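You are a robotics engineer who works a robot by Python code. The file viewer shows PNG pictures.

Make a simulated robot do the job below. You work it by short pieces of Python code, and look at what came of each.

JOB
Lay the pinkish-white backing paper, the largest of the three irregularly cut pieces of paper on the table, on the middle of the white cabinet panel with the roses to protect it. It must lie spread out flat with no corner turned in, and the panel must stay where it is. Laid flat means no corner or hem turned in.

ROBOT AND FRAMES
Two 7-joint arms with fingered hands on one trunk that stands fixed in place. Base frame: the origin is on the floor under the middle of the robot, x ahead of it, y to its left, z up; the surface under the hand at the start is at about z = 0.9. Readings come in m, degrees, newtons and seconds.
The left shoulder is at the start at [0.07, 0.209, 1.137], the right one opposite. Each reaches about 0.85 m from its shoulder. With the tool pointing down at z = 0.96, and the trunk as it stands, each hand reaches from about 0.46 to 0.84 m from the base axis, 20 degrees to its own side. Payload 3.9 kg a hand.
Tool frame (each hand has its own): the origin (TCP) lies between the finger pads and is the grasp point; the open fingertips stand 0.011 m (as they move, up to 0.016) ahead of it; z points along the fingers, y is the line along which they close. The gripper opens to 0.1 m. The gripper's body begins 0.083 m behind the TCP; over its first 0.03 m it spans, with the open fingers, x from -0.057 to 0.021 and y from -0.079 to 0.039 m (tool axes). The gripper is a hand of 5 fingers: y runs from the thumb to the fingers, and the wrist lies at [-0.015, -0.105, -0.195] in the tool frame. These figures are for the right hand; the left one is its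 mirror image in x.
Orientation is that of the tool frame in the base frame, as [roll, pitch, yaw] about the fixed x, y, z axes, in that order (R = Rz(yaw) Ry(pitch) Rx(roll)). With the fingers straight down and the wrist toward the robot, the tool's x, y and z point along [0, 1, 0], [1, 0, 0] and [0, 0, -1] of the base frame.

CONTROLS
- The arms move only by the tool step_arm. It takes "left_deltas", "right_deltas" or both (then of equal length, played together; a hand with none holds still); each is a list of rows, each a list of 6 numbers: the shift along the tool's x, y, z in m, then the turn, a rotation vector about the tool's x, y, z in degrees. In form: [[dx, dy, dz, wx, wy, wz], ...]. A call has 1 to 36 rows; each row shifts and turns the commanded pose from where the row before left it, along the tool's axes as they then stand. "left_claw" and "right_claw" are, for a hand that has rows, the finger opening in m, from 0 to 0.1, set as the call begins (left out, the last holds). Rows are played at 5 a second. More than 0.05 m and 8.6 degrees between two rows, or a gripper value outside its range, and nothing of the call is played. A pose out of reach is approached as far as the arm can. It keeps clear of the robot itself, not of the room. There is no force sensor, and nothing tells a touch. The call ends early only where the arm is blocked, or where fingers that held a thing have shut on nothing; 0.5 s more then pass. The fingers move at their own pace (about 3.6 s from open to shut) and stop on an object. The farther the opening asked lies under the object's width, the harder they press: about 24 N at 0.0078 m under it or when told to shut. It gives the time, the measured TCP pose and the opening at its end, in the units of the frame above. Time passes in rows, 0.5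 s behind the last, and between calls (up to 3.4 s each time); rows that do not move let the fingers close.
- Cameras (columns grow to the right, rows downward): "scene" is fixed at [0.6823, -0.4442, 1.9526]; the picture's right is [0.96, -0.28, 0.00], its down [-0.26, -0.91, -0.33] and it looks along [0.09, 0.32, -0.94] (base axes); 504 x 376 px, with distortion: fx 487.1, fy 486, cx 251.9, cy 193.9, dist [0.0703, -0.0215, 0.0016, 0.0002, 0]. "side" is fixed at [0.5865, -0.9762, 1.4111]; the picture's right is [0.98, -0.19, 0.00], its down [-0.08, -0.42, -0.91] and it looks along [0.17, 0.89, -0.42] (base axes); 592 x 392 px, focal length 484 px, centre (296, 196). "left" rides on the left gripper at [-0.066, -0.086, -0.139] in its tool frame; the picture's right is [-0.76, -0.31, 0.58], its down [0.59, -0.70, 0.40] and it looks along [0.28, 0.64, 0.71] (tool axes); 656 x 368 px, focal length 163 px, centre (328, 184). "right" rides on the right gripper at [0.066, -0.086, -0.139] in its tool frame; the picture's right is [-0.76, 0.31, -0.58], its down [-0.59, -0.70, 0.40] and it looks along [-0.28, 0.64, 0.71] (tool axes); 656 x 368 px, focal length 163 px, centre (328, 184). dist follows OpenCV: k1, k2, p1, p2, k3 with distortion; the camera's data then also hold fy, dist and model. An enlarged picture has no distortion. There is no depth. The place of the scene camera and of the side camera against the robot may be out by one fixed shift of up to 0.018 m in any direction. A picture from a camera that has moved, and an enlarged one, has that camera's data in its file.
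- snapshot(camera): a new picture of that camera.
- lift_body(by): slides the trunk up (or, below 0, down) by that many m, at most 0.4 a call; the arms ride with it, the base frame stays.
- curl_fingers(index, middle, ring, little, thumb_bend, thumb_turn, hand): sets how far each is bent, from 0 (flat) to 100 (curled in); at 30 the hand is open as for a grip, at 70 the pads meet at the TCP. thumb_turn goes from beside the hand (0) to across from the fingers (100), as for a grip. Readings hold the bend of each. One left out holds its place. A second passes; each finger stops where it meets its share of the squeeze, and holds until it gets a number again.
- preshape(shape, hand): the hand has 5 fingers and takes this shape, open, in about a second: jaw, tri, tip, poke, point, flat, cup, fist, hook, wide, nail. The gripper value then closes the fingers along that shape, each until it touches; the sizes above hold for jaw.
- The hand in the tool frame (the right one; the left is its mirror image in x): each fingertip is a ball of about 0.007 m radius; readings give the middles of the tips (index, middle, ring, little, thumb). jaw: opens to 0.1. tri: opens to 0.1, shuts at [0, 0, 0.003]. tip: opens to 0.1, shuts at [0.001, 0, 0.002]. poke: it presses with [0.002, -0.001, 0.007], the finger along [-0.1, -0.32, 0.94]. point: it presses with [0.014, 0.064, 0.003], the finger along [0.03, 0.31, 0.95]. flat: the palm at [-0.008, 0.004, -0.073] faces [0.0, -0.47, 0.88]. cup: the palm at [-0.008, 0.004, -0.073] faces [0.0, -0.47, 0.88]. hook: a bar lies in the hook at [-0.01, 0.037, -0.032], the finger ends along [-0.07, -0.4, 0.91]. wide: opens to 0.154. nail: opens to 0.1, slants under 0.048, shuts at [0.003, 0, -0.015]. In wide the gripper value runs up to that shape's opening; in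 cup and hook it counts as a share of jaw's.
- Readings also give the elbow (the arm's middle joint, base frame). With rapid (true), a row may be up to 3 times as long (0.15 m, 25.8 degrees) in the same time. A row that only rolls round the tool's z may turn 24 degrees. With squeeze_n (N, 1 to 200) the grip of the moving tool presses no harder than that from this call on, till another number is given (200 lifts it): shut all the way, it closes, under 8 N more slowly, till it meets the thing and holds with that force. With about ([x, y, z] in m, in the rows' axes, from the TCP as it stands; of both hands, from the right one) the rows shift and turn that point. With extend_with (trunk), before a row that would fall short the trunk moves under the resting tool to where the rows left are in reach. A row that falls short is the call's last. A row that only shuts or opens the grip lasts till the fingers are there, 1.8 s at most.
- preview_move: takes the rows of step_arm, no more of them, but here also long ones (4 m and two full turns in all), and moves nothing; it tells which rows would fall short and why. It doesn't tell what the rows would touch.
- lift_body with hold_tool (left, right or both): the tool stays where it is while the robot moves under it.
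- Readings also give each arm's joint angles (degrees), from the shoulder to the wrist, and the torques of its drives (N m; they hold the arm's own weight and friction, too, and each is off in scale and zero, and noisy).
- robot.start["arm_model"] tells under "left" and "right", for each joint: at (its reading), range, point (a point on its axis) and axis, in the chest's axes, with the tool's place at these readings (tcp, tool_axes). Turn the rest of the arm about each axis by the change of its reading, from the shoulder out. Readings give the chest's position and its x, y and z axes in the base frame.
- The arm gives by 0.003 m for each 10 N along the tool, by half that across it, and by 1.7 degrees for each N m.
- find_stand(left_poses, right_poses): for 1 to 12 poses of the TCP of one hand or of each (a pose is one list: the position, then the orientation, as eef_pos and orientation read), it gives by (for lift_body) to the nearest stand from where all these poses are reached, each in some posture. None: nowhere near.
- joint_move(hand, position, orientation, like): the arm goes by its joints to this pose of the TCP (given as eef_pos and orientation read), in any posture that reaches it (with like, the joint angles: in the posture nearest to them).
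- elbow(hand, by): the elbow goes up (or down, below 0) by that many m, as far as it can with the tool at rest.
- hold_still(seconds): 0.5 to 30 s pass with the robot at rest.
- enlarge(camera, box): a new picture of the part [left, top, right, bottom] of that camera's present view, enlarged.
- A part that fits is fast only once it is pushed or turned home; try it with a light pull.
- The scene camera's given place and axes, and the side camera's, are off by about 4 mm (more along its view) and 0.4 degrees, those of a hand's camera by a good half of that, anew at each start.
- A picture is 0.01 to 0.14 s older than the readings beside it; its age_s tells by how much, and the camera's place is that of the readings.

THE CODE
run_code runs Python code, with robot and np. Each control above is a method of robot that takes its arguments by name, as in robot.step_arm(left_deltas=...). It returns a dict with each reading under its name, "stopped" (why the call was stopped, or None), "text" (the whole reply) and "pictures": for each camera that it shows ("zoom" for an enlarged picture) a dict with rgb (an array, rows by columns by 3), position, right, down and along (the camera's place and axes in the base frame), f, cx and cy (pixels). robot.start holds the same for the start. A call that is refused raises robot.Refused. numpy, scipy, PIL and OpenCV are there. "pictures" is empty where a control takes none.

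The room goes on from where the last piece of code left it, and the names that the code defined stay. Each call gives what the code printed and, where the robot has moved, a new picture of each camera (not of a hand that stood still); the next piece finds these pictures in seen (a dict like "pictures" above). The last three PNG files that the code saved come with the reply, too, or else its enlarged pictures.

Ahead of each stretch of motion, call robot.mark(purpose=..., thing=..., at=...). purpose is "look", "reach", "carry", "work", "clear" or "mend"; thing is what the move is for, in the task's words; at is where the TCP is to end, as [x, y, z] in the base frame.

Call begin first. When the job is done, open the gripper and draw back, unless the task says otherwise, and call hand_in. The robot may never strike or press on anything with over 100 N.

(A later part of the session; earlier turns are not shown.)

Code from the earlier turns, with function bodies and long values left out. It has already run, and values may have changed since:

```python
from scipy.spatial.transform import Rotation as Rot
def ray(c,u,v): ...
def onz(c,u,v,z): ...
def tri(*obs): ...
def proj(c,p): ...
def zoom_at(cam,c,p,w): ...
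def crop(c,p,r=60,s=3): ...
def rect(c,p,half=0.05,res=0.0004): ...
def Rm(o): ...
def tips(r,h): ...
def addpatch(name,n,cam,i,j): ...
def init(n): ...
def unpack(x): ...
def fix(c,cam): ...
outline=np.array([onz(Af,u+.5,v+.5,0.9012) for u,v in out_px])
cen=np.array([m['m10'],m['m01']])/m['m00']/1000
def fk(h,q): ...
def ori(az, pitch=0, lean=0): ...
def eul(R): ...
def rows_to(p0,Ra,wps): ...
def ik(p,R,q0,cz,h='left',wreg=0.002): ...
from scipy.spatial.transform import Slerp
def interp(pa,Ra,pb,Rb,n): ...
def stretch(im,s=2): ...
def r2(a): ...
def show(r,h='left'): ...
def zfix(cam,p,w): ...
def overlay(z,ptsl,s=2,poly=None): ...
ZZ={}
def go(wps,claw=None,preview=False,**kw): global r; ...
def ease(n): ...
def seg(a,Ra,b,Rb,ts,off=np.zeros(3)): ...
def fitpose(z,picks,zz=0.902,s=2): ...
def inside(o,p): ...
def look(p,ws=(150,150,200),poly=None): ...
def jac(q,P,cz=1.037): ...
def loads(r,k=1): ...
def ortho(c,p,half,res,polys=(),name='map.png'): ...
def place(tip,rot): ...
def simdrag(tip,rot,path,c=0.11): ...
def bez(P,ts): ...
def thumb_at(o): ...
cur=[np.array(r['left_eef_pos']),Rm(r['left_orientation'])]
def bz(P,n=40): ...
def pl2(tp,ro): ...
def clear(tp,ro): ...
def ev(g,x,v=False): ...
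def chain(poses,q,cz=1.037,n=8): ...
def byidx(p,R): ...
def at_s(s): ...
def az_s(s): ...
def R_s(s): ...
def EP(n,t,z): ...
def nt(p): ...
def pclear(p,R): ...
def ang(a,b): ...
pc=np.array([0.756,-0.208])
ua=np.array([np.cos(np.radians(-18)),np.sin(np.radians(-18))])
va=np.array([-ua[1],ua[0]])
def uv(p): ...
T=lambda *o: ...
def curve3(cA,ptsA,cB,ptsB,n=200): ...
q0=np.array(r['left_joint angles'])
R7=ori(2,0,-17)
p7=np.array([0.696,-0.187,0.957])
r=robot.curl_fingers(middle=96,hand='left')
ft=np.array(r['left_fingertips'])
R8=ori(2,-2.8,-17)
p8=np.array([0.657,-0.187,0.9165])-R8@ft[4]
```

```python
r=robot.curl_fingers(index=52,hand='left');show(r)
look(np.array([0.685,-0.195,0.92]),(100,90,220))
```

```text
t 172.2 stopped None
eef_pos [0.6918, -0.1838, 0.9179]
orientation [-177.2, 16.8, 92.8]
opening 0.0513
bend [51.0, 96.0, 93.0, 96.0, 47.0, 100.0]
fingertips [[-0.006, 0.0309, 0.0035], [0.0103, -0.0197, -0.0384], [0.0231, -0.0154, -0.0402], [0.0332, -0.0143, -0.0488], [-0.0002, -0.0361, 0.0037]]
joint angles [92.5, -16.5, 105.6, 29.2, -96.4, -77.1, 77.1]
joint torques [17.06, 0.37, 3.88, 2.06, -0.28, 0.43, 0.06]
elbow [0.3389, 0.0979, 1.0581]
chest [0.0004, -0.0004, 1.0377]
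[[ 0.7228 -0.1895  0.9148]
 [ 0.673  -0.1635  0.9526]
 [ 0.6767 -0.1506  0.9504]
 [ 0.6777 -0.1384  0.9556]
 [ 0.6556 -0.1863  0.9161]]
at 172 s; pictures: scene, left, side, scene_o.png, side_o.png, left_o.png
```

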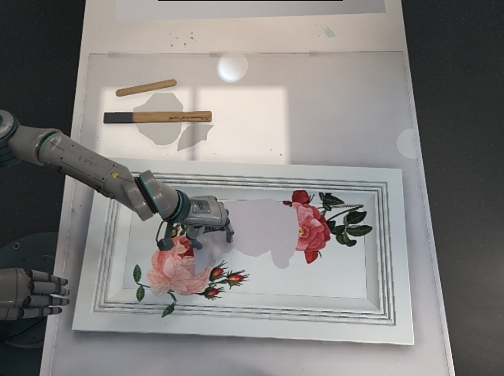

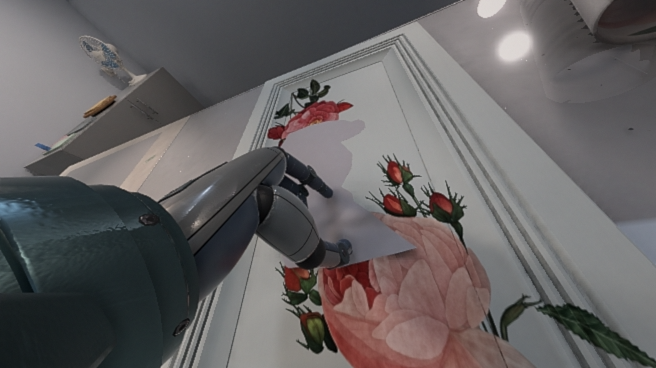

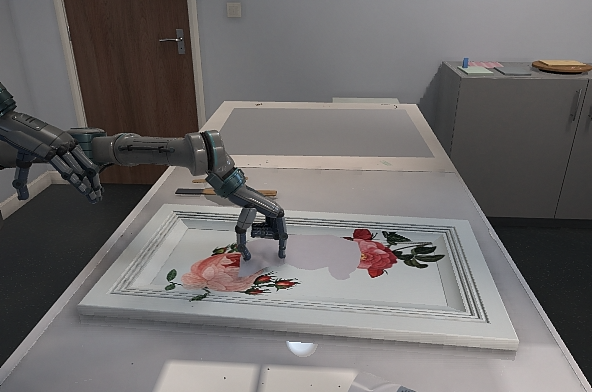

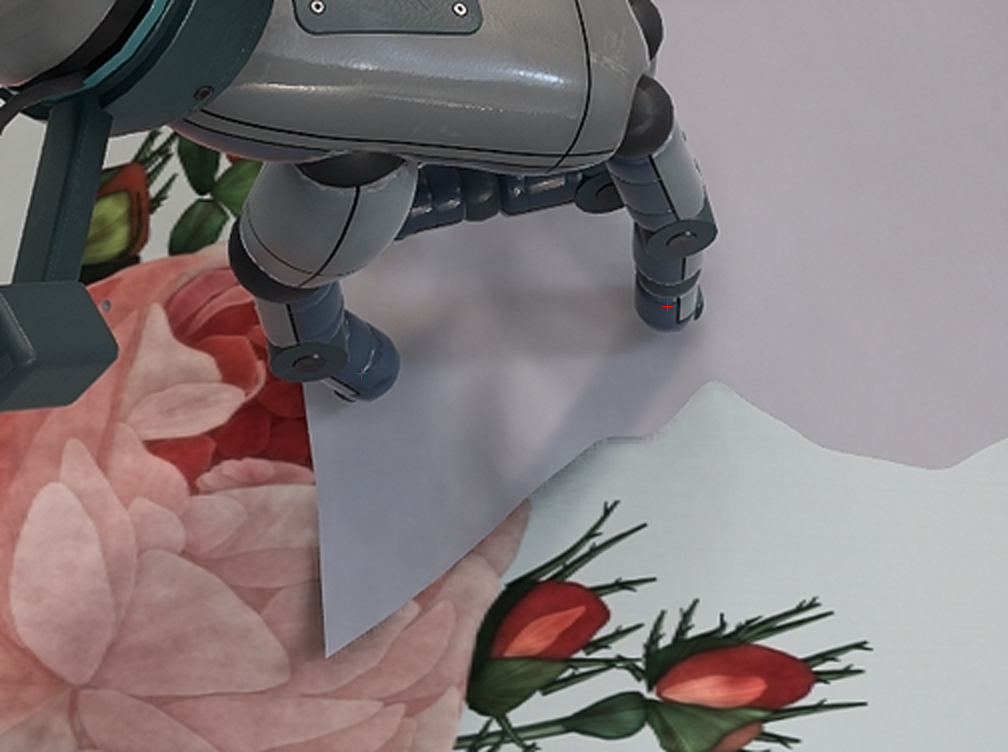

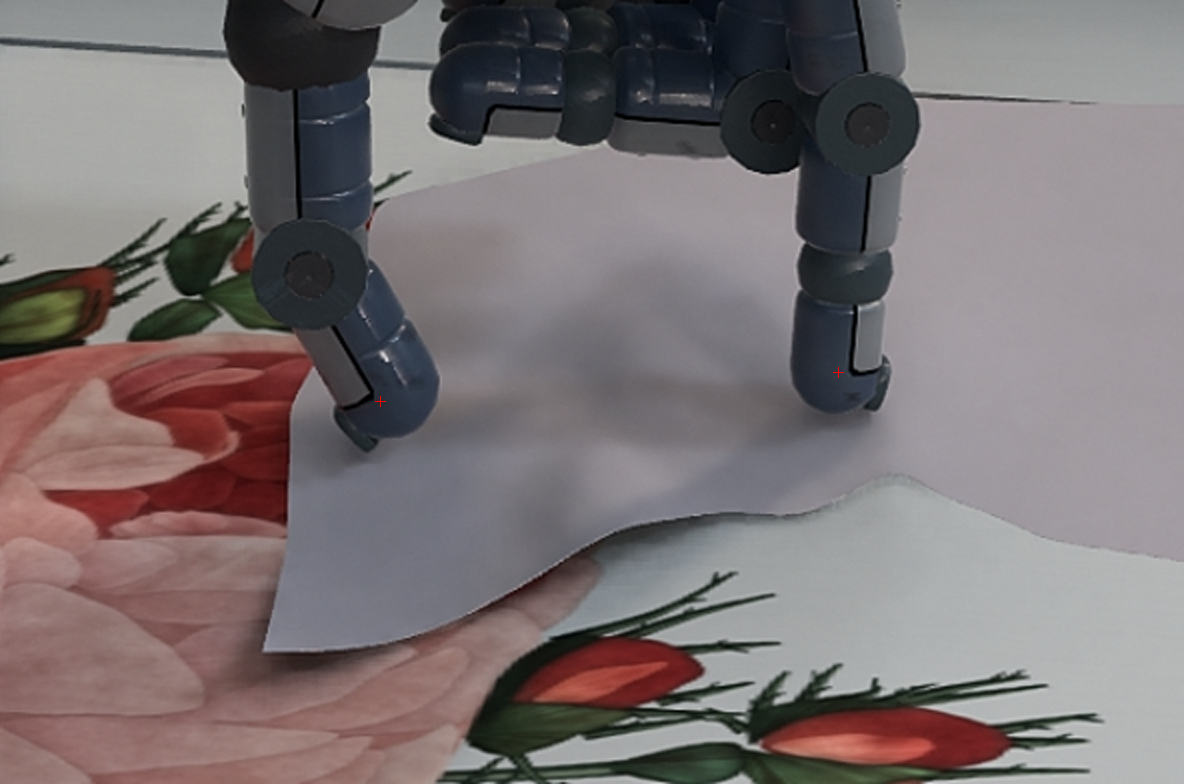

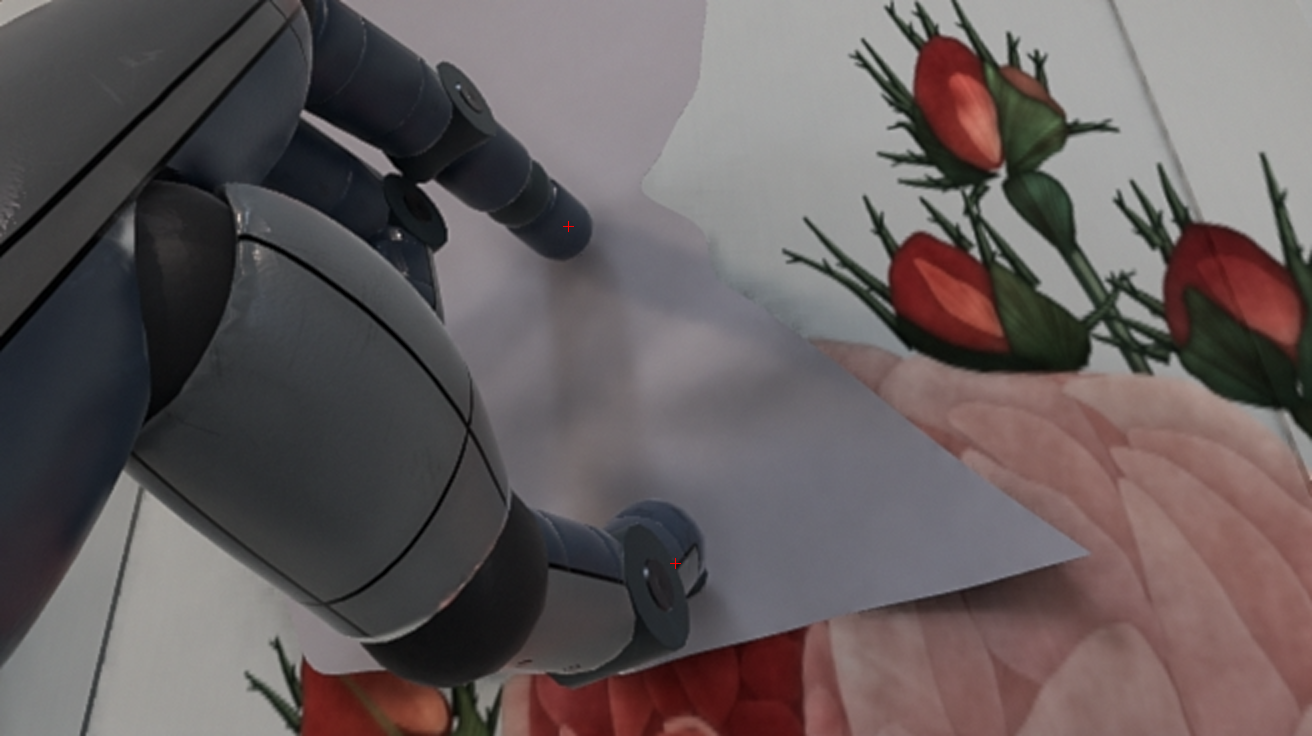

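```python
go(seg(cur[0],cur[1],cur[0]+[0,0,-0.002],cur[1],ease(2)))
r=robot.curl_fingers(index=56,hand='left');show(r)
look(np.array([0.685,-0.195,0.92]),(100,90,220))
```

```text
cmd [ 0.6932 -0.1845  0.9162] [-177.1   17.    92.9]
t 173.1 stopped None
eef_pos [0.6923, -0.1821, 0.916]
orientation [-177.3, 16.8, 92.8]
opening 0.0512
bend [52.0, 96.0, 93.0, 96.0, 47.0, 100.0]
fingertips [[-0.006, 0.0309, 0.0035], [0.0103, -0.0197, -0.0384], [0.0231, -0.0154, -0.0402], [0.0332, -0.0143, -0.0488], [-0.0002, -0.0361, 0.0037]]
joint angles [92.3, -15.9, 105.2, 30.0, -96.6, -76.8, 77.4]
joint torques [15.14, 0.61, 3.65, 1.54, -0.08, 0.07, -0.04]
elbow [0.3392, 0.1014, 1.0564]
chest [0.0001, -0.0004, 1.0377]
[[ 0.7233 -0.1878  0.913 ]
 [ 0.6734 -0.1618  0.9506]
 [ 0.6772 -0.1489  0.9485]
 [ 0.6781 -0.1367  0.9537]
 [ 0.6561 -0.1846  0.9141]]
t 174.4 stopped None
eef_pos [0.6913, -0.1839, 0.9171]
orientation [-177.1, 16.9, 92.7]
opening 0.0452
bend [56.0, 96.0, 93.0, 96.0, 47.0, 100.0]
fingertips [[-0.0066, 0.0245, 0.0029], [0.0103, -0.0197, -0.0384], [0.0231, -0.0154, -0.0402], [0.0332, -0.0143, -0.0488], [-0.0002, -0.0361, 0.0037]]
joint angles [92.3, -16.2, 105.3, 29.7, -96.4, -76.9, 77.2]
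joint torques [15.49, 1.4, 3.13, 1.56, -0.38, 0.28, 0.04]
elbow [0.3365, 0.0993, 1.0555]
chest [-0.0001, -0.0003, 1.0377]
[[ 0.7159 -0.1903  0.9151]
 [ 0.6726 -0.1635  0.9518]
 [ 0.6764 -0.1506  0.9495]
 [ 0.6773 -0.1384  0.9548]
 [ 0.6551 -0.1863  0.9154]]
at 174 s; pictures: scene, side, scene_o.png, side_o.png, left_o.png
```

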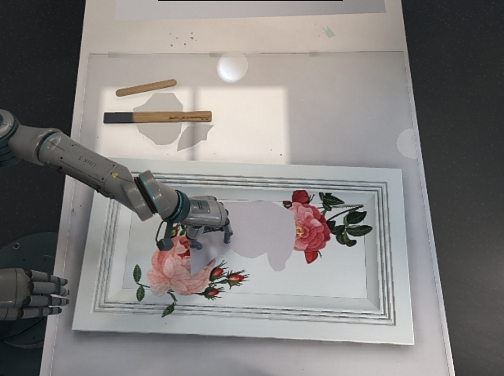

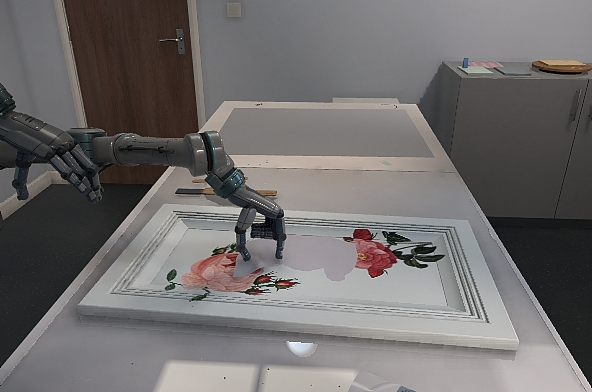

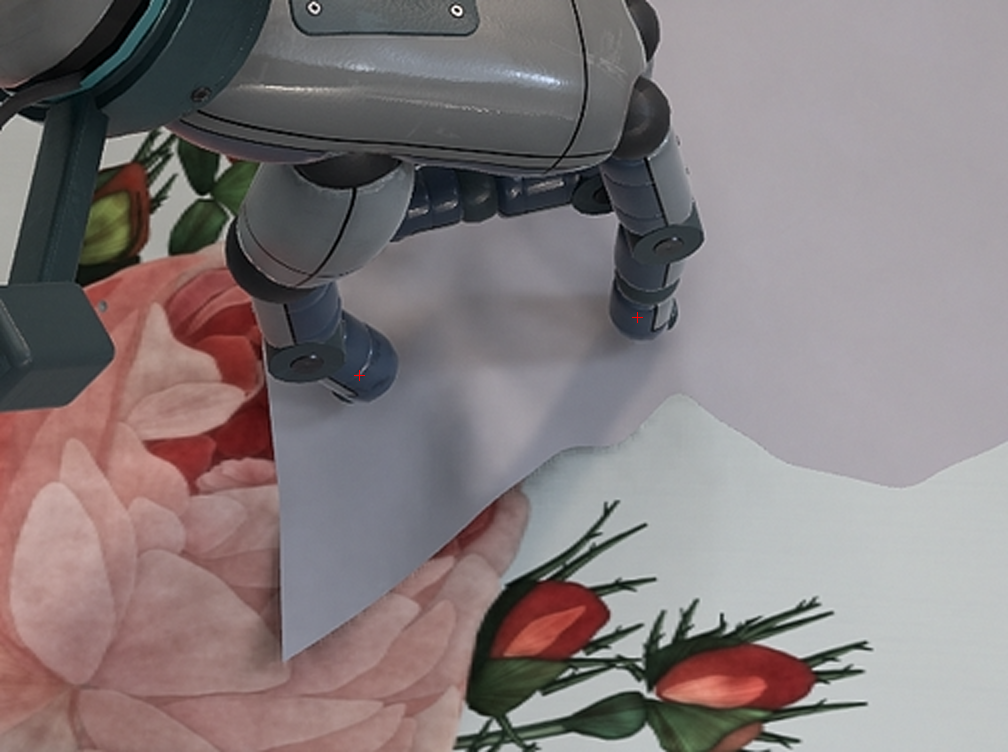

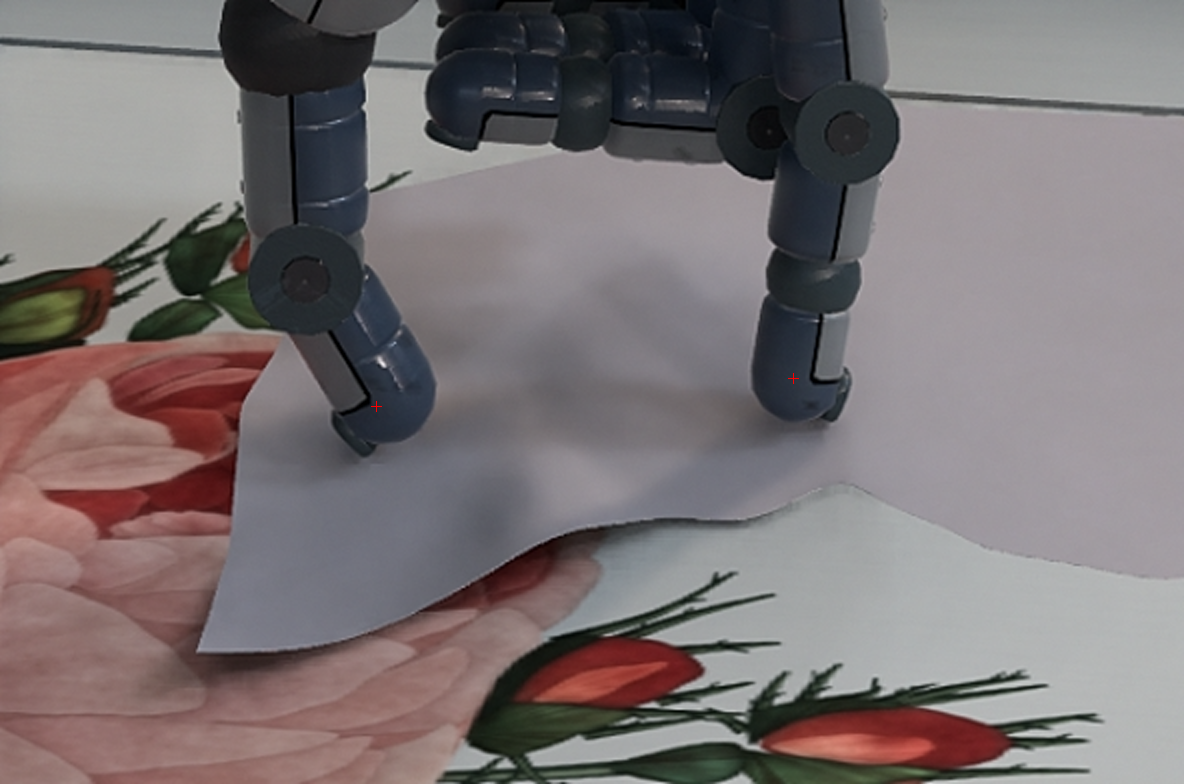

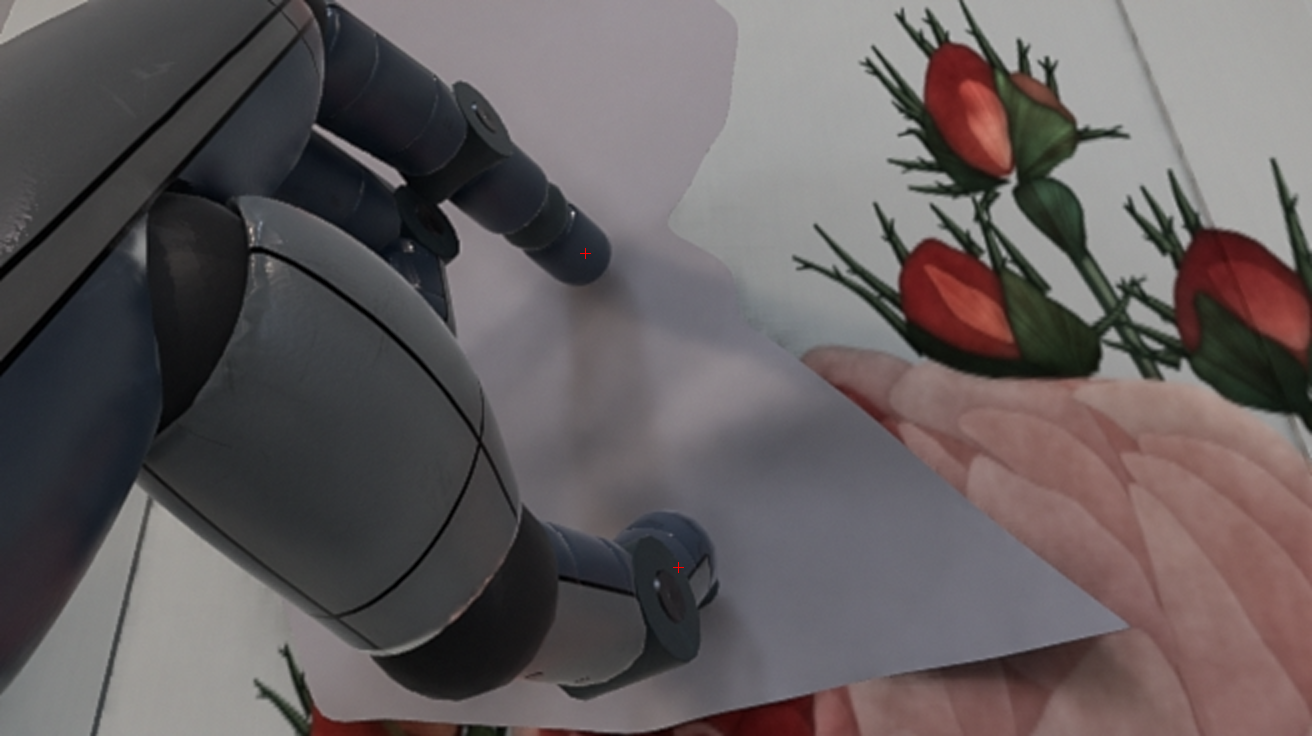

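```python
ft=np.array(r['left_fingertips']);pi_=cur[0]+cur[1]@ft[0];R9=ori(2,-0.6,-17)
go(seg(pi_,cur[1],pi_+[0,0,-0.0009],R9,ease(3),ft[0]))
r=robot.curl_fingers(index=61,hand='left');show(r)
look(np.array([0.685,-0.195,0.92]),(100,90,220))
```

```text
cmd [ 0.6931 -0.1845  0.9144] [-179.4   17.    92.2]
t 175.5 stopped None
eef_pos [0.6912, -0.1832, 0.9174]
orientation [-179.0, 17.3, 92.1]
opening 0.05
bend [53.0, 96.0, 93.0, 96.0, 47.0, 100.0]
fingertips [[-0.0048, 0.0289, 0.0037], [0.0103, -0.0197, -0.0384], [0.0231, -0.0154, -0.0402], [0.0332, -0.0143, -0.0488], [-0.0013, -0.0348, 0.0029]]
joint angles [89.8, -13.4, 107.9, 36.1, -102.1, -77.4, 80.3]
joint torques [13.52, -0.03, 2.98, 1.92, -0.26, 0.12, -0.03]
elbow [0.3411, 0.115, 1.0486]
chest [-0.0006, 0.0009, 1.039]
[[ 0.7202 -0.188   0.9148]
 [ 0.6714 -0.1626  0.9513]
 [ 0.6753 -0.1497  0.9492]
 [ 0.6761 -0.1374  0.9544]
 [ 0.6564 -0.1864  0.9156]]
t 176.4 stopped None
eef_pos [0.6912, -0.1831, 0.9173]
orientation [-178.9, 17.3, 92.1]
opening 0.0403
bend [58.0, 96.0, 93.0, 96.0, 47.0, 100.0]
fingertips [[-0.0065, 0.0196, 0.0041], [0.0103, -0.0197, -0.0384], [0.0231, -0.0154, -0.0402], [0.0332, -0.0143, -0.0488], [-0.001, -0.0345, 0.0024]]
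joint angles [89.8, -13.5, 107.9, 36.0, -102.0, -77.5, 80.3]
joint torques [13.69, -0.47, 3.19, 1.79, -0.18, 0.04, -0.07]
elbow [0.3411, 0.115, 1.0486]
chest [-0.0006, 0.0009, 1.0389]
[[ 0.711  -0.1899  0.915 ]
 [ 0.6715 -0.1624  0.9513]
 [ 0.6753 -0.1496  0.9491]
 [ 0.6762 -0.1373  0.9543]
 [ 0.6567 -0.1858  0.9159]]
at 176 s; pictures: scene, left, side, scene_o.png, side_o.png, left_o.png
```

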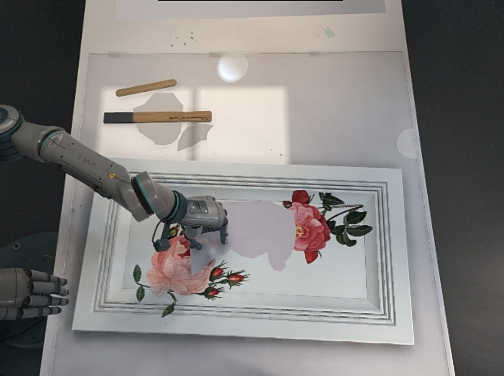

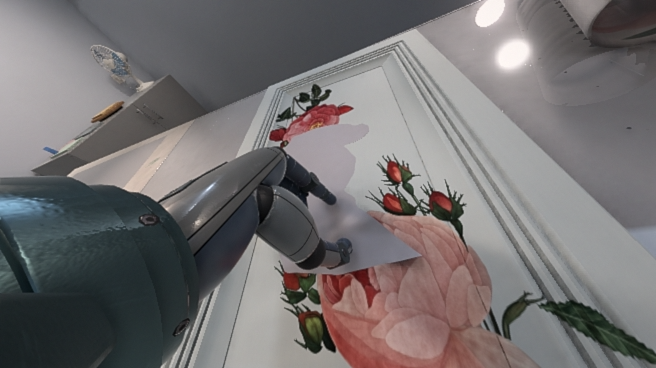

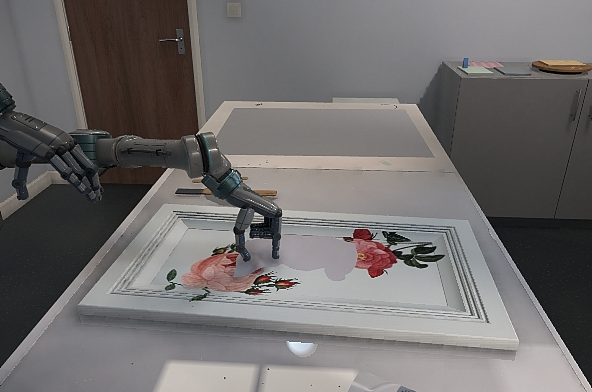

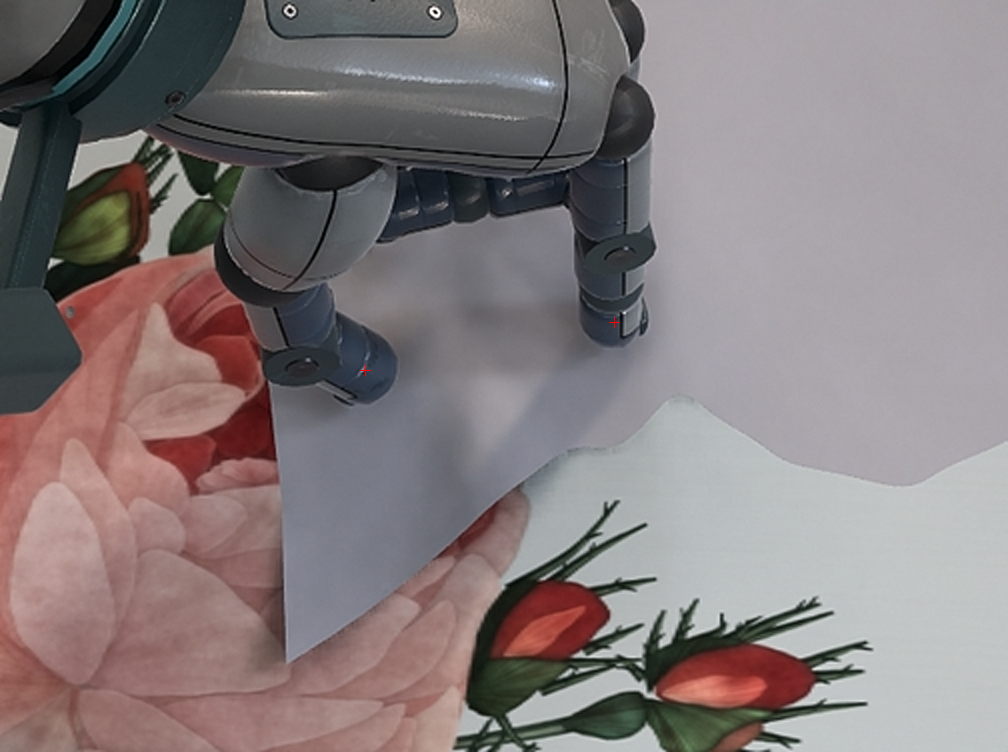

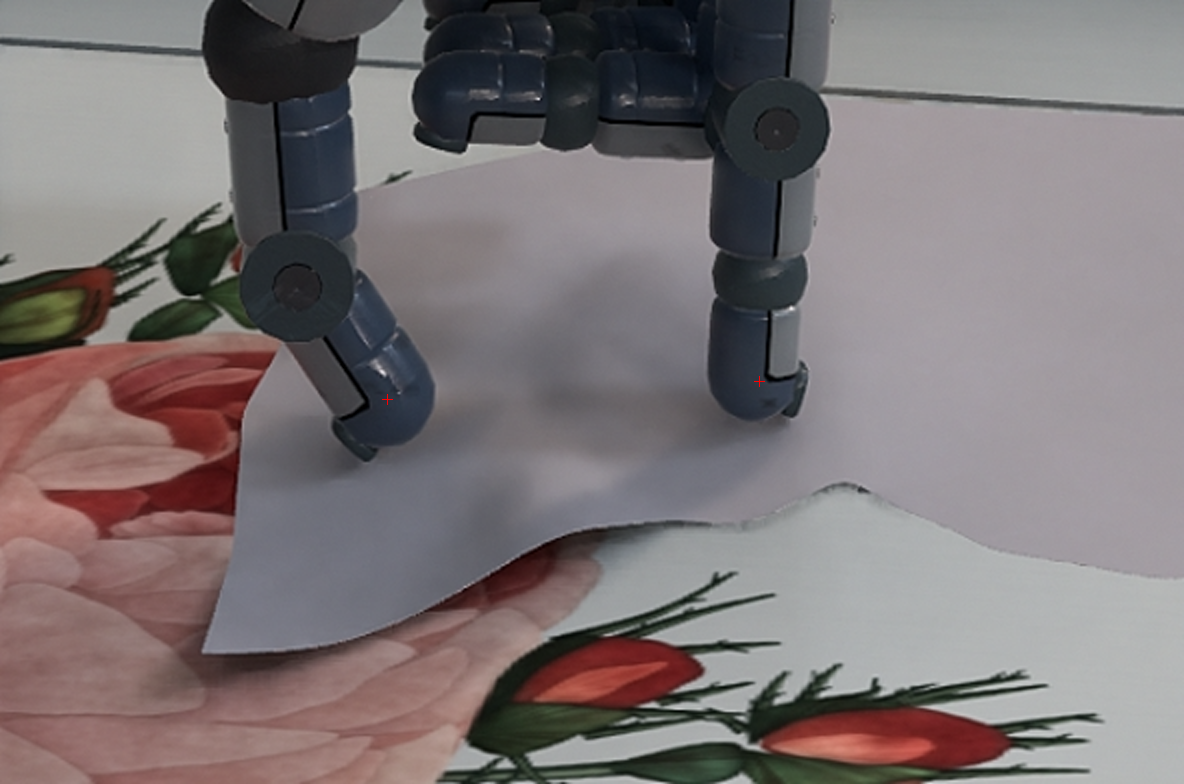

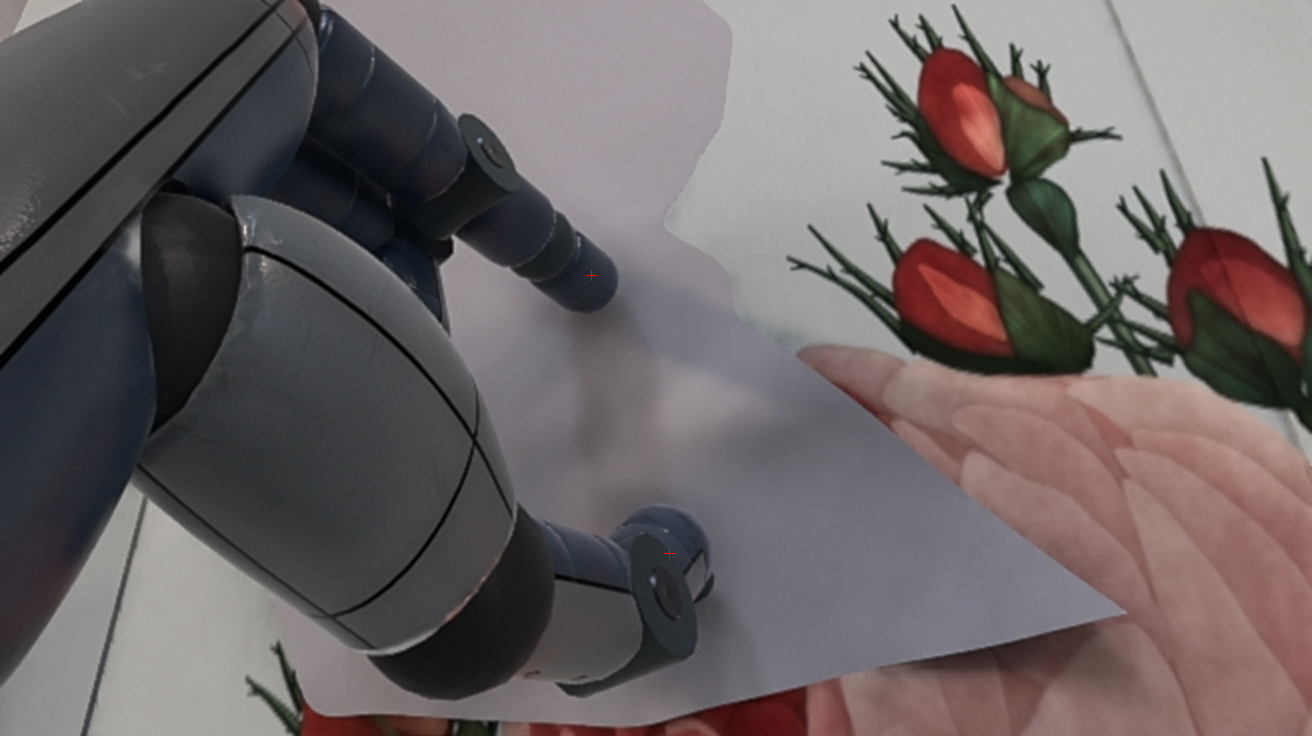

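```python
r=robot.hold_still(seconds=20)
R6=ori(-5,2,-12);p6=np.array([0.690,-0.180,0.958])
sl=Slerp([0,1],Rot.from_matrix([cur[1],R6]));ts=ease(7);P=bez([cur[0],cur[0]+[0,0,0.025],p6],ts)
go([(p,sl(t*t).as_matrix()) for p,t in zip(P,ts)])
look(np.array([0.675,-0.2,0.92]),(100,90,220))
```

```text
cmd [ 0.69  -0.18   0.958] [178.   12.   84.6]
t 198.2 stopped None
eef_pos [0.6896, -0.1783, 0.9571]
orientation [178.1, 12.1, 84.6]
opening 0.0408
bend [58.0, 96.0, 93.0, 96.0, 47.0, 100.0]
fingertips [[-0.0065, 0.0196, 0.0041], [0.0103, -0.0197, -0.0384], [0.0231, -0.0154, -0.0402], [0.0332, -0.0143, -0.0488], [0.0004, -0.0357, 0.0032]]
joint angles [94.5, -13.9, 108.1, 34.9, -98.3, -79.9, 71.4]
joint torques [17.17, 0.28, 4.84, 1.86, -0.25, 0.38, 0.07]
elbow [0.3426, 0.1114, 1.0719]
chest [0.0001, 0.0003, 1.0394]
[[ 0.7086 -0.1872  0.9551]
 [ 0.6704 -0.1584  0.9918]
 [ 0.6759 -0.146   0.991 ]
 [ 0.6778 -0.1344  0.9974]
 [ 0.6541 -0.1755  0.9527]]
at 198 s; pictures: scene, left, side, scene_o.png, side_o.png, left_o.png
```

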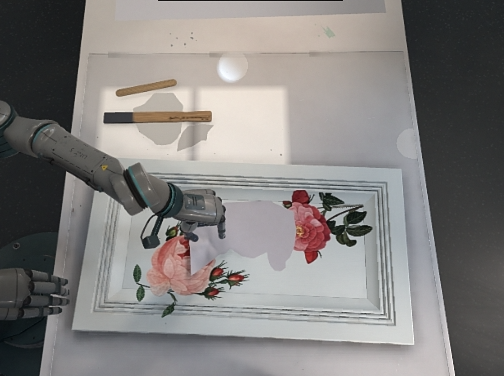

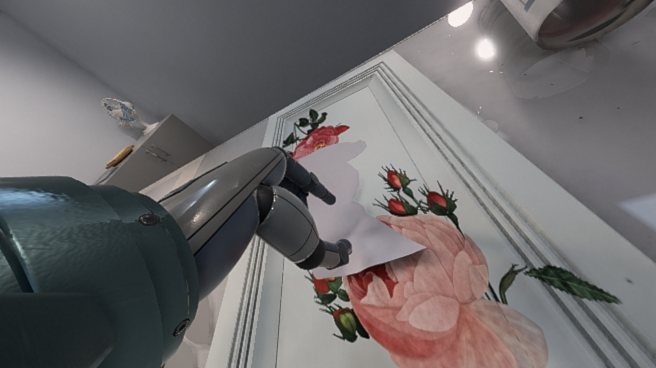

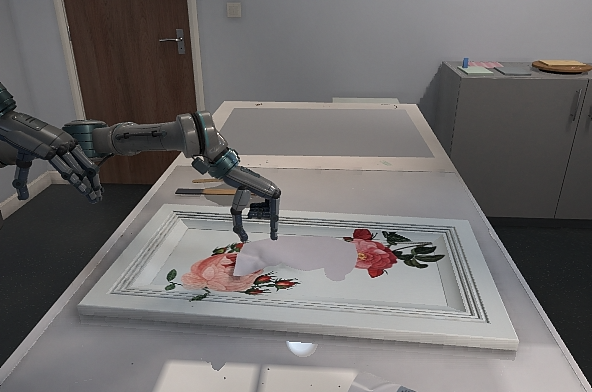

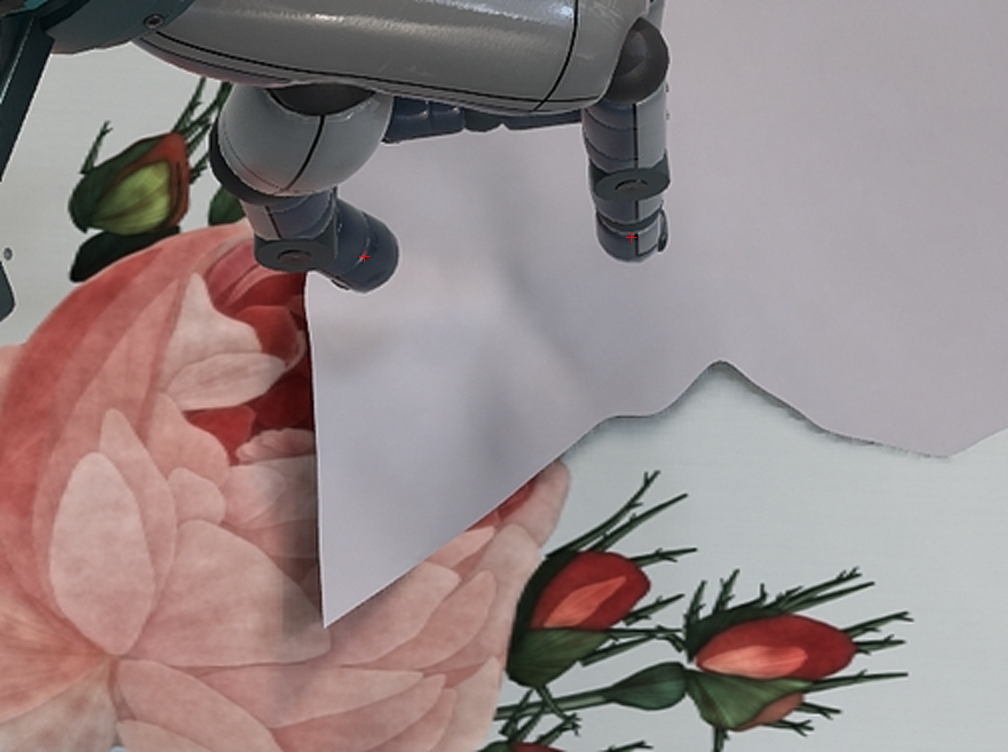

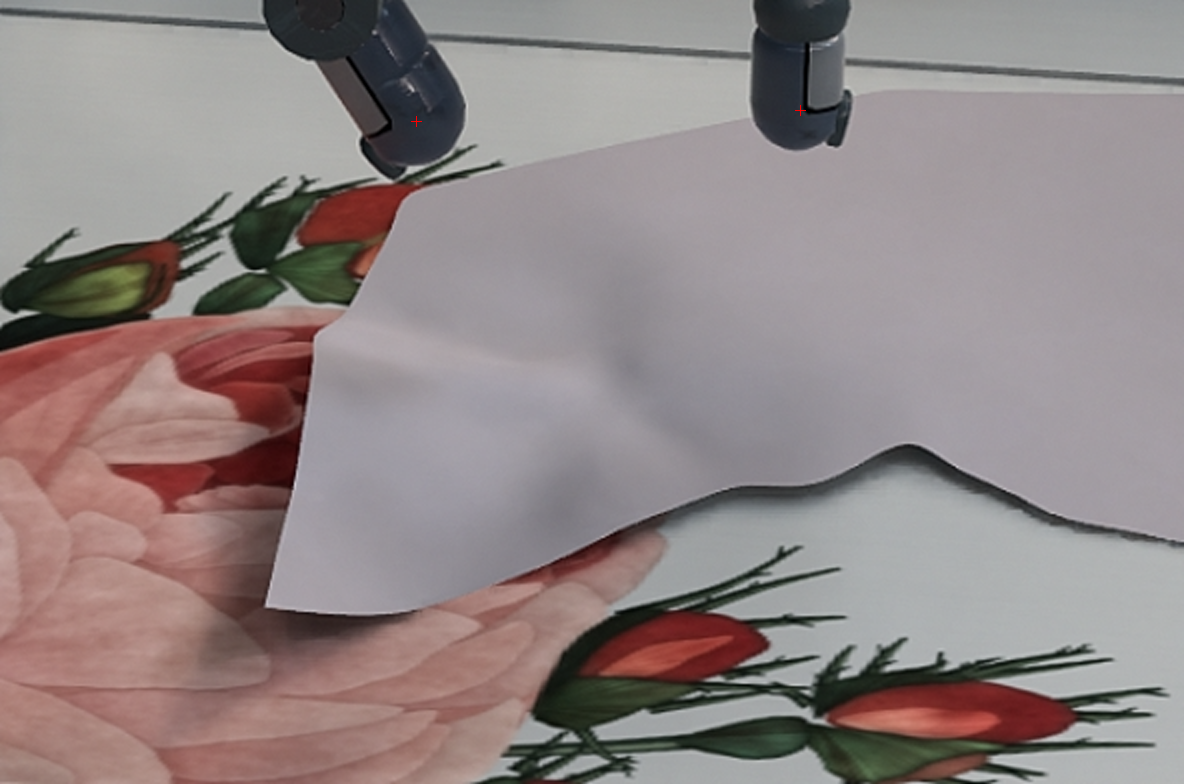

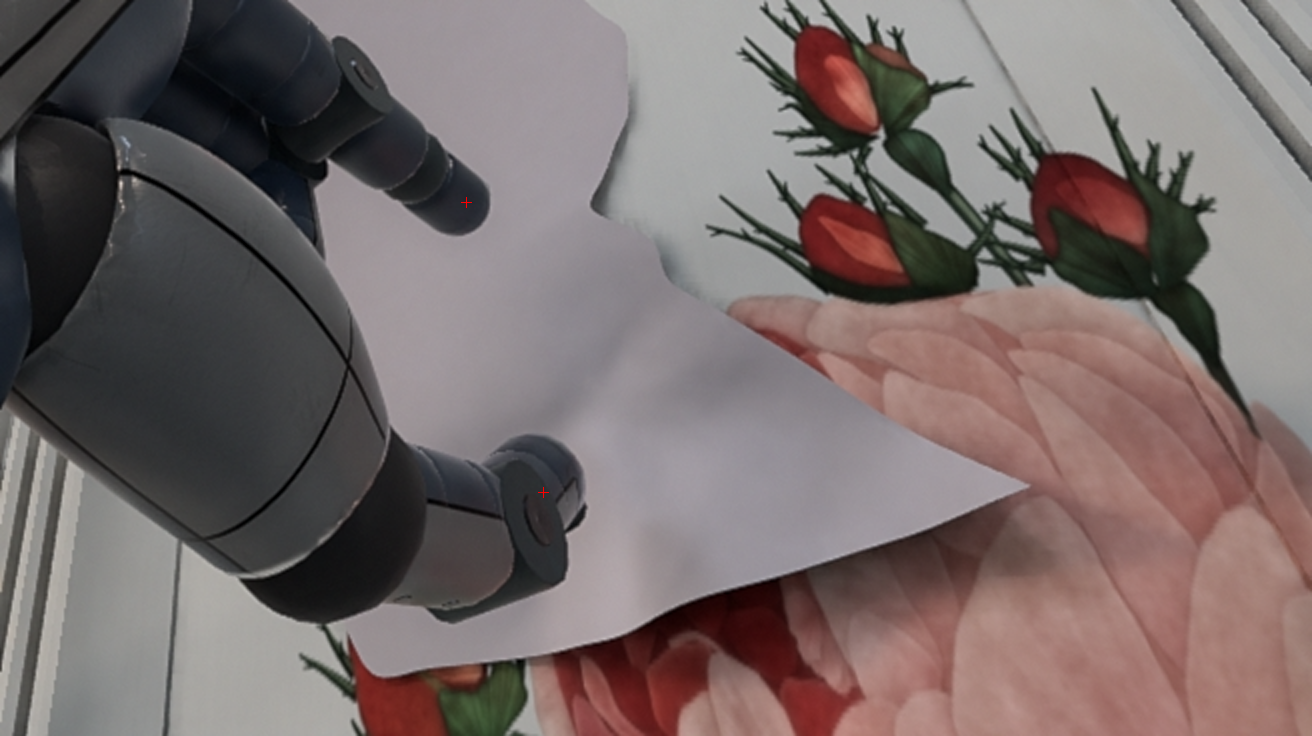

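```python
S,D,L=ZZ['scene'],ZZ['side'],ZZ['left']
print('tip',T((S,324,628),(D,266,607),(L,1031,486)))
print('c3',T((D,408,196),(L,378,677)))
E1=curve3(S,[(319,520),(316,430),(314,370),(311,330),(306,290)],L,[(1031,486),(930,530),(800,571),(700,597),(670,610),(630,633),(540,654),(378,677)])
print()
E2=curve3(S,[(380,588),(450,538),(520,485),(600,421),(660,413),(720,361)],D,[(266,607),(360,614),(420,608),(490,586),(570,551),(660,514),(735,487),(815,484),(908,444)])
print('peak',T((S,490,315),(D,590,380)))
look(np.array([0.756,-0.2,0.91]),(200,200,0))
```

```text
tip (array([ 0.6261, -0.2413,  0.9168]), [0.0006, 0.0007, 0.0012])
c3 (array([ 0.6567, -0.1208,  0.9087]), [0.0008, 0.0008])
(319, 520) [900. 539.] (array([ 0.63  , -0.219 ,  0.9179]), [0.0001, 0.0001])
(316, 430) [789. 574.] (array([ 0.6338, -0.2004,  0.9193]), [0.0, 0.0])
(314, 370) [715. 593.] (array([ 0.6366, -0.1882,  0.9216]), [0.0, 0.0])
(311, 330) [667. 612.] (array([ 0.638 , -0.1795,  0.9212]), [0.0, 0.0])
(306, 290) [621. 635.] (array([ 0.6389, -0.1703,  0.9198]), [0.0, 0.0])

(380, 588) [360. 614.] (array([ 0.6385, -0.2349,  0.9094]), [0.0001, 0.0001])
(450, 538) [477. 590.] (array([ 0.6553, -0.228 ,  0.9065]), [0.0001, 0.0001])
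(520, 485) [594. 541.] (array([ 0.6726, -0.2212,  0.908 ]), [0.0001, 0.0001])
(600, 421) [722. 492.] (array([ 0.6924, -0.2124,  0.9082]), [0.0001, 0.0001])
(660, 413) [815. 484.] (array([ 0.7054, -0.2145,  0.9091]), [0.0001, 0.0001])
(720, 361) [908. 444.] (array([ 0.7206, -0.2069,  0.9092]), [0.0002, 0.0002])
peak (array([ 0.6761, -0.1843,  0.9116]), [0.0007, 0.0007])
at 198 s; pictures: scene_o.png, side_o.png
```

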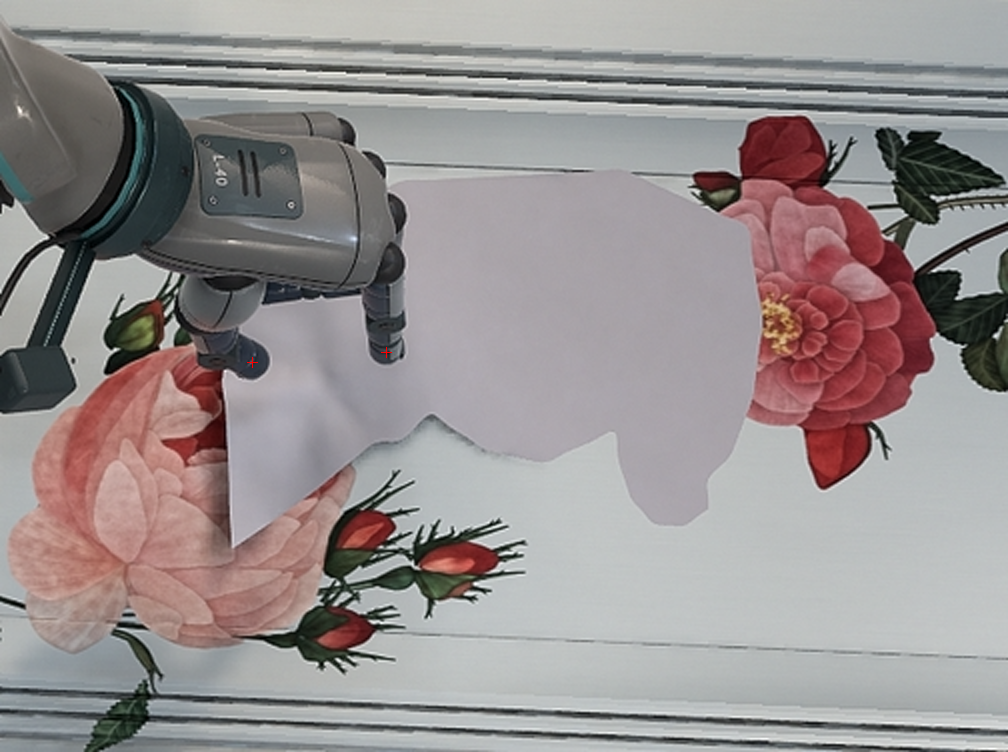

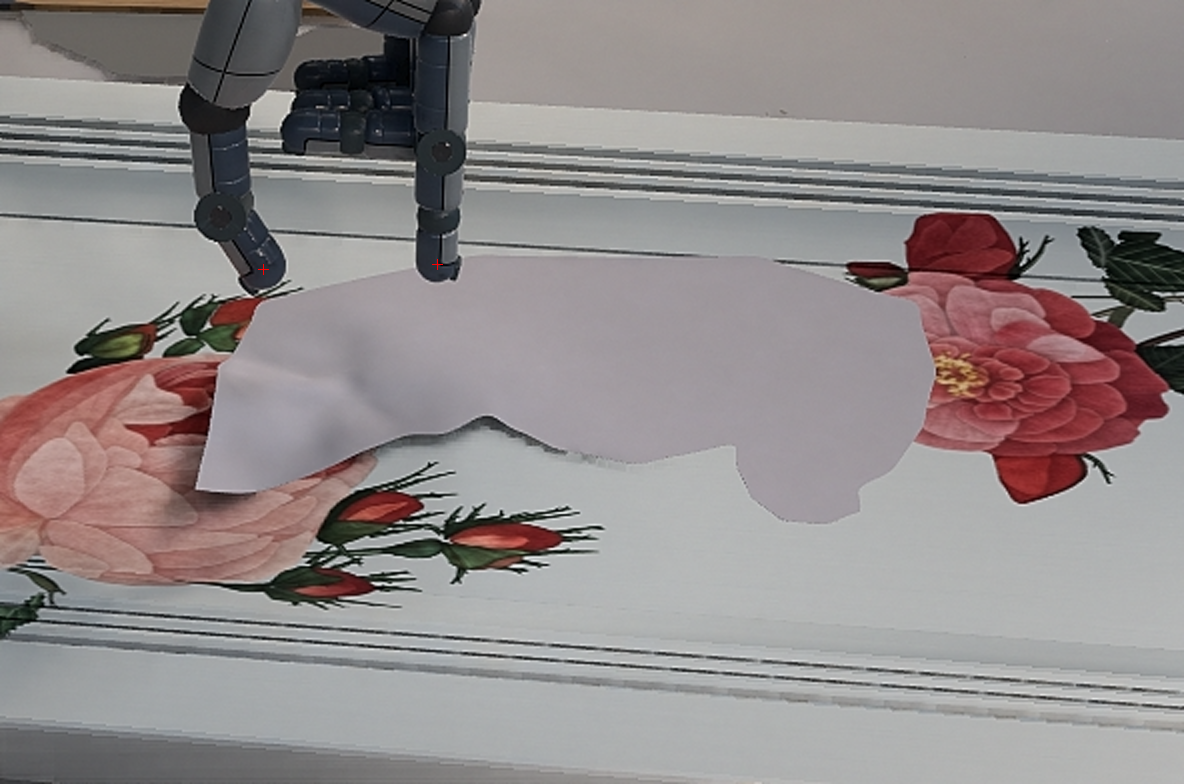

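```python
S=ZZ['scene'];th,f=fitpose(S,{8:(745,224),7:(618,170),13:(708,509),17:(614,432),20:(432,414)},zz=0.908);print(uv(np.r_[f(cen),0]))
o=(f(outline[:,:2])-pc);print('extent v',(o@va).min(),(o@va).max(),'u',(o@ua).min(),(o@ua).max())
shift=pc+va*0.008-f(cen);print('shift',shift)
robot.mark(purpose='mend',thing='backing paper (smooth it and slide it to the middle)',at=[0.686+float(shift[0]),-0.182+float(shift[1]),0.916])
Ra=ori(2,-3.3,-19);Rb=ori(-1,-3.3,-19)
fi=np.array([-0.0063,0.0335,0.004]);fth=np.array([0,-0.036,0.0035])
pa=np.array([0.651,-0.185,0])-Ra@fth;pa[2]=0.9124-(Ra@fi)[2]
ia=pa+Ra@fi;ib=np.r_[f(cen)+shift+r2(-3)@(ia[:2]-f(cen)),ia[2]];pb=ib-Rb@fi;print(pa,pb,pa+Ra@fth)
sl=Slerp([0,1],Rot.from_matrix([cur[1],Ra]));ts=ease(8);P=bez([cur[0],pa+[0,0,0.028],pa],ts)
w6=[(p,sl(min(1,t/0.8)).as_matrix()) for p,t in zip(P,ts)]+[(pa,Ra)]+seg(pa,Ra,pb,Rb,ease(7))
pv=robot.preview_move(left_deltas=rows_to(cur[0],cur[1],w6))['text'];print(pv)
if 'every row' in pv:
    r=robot.curl_fingers(index=49,hand='left');print(r['left_bend'],r['left_fingertips'])
    go(w6)
    look(np.array([0.74,-0.2,0.91]),(200,200,260))
```

```text
rot 24.48782197650516 centroid [ 0.7579 -0.1784] corner [ 0.625 -0.242] resid 0.003217632287048078
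[-0.0074  0.0287  0.    ]
extent v -0.0728218105873425 0.10633173339450853 u -0.12582747402175964 0.10884893680470563
shift [ 0.0006 -0.022 ]
[ 0.6871 -0.1826  0.9161] [ 0.6876 -0.2008  0.9161] [ 0.651  -0.185   0.9148]
every row is in reach
left fingertips at the last pose, as now bent (base frame): [[0.706, -0.206, 0.913], [0.669, -0.177, 0.95], [0.673, -0.164, 0.948], [0.675, -0.152, 0.952], [0.651, -0.2, 0.915]]
[45.0, 96.0, 93.0, 96.0, 47.0, 100.0] [[-0.0059, 0.0374, 0.004], [0.0103, -0.0197, -0.0384], [0.0231, -0.0154, -0.0402], [0.0332, -0.0143, -0.0488], [0.0004, -0.0357, 0.0032]]
cmd [ 0.6876 -0.2008  0.9161] [-176.5   19.    90.1]
t 203.0 stopped None
eef_pos [0.6871, -0.1984, 0.9169]
orientation [-176.5, 19.0, 90.3]
opening 0.0607
bend [43.0, 96.0, 93.0, 96.0, 46.0, 100.0]
fingertips [[-0.0068, 0.0402, 0.0038], [0.0103, -0.0197, -0.0384], [0.0231, -0.0154, -0.0402], [0.0332, -0.0143, -0.0488], [0.0004, -0.0357, 0.0032]]
joint angles [91.6, -18.4, 109.0, 26.7, -97.3, -75.0, 72.9]
joint torques [15.78, 0.03, 3.26, 2.4, -0.08, 0.29, 0.07]
elbow [0.3353, 0.0915, 1.0531]
chest [-0.0006, 0.0004, 1.037]
[[ 0.727  -0.2067  0.9132]
 [ 0.6697 -0.1759  0.9509]
 [ 0.674  -0.1633  0.9482]
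 [ 0.6756 -0.1509  0.953 ]
 [ 0.6513 -0.1985  0.9158]]
at 203 s; pictures: scene, left, side, scene_o.png, side_o.png, left_o.png
```

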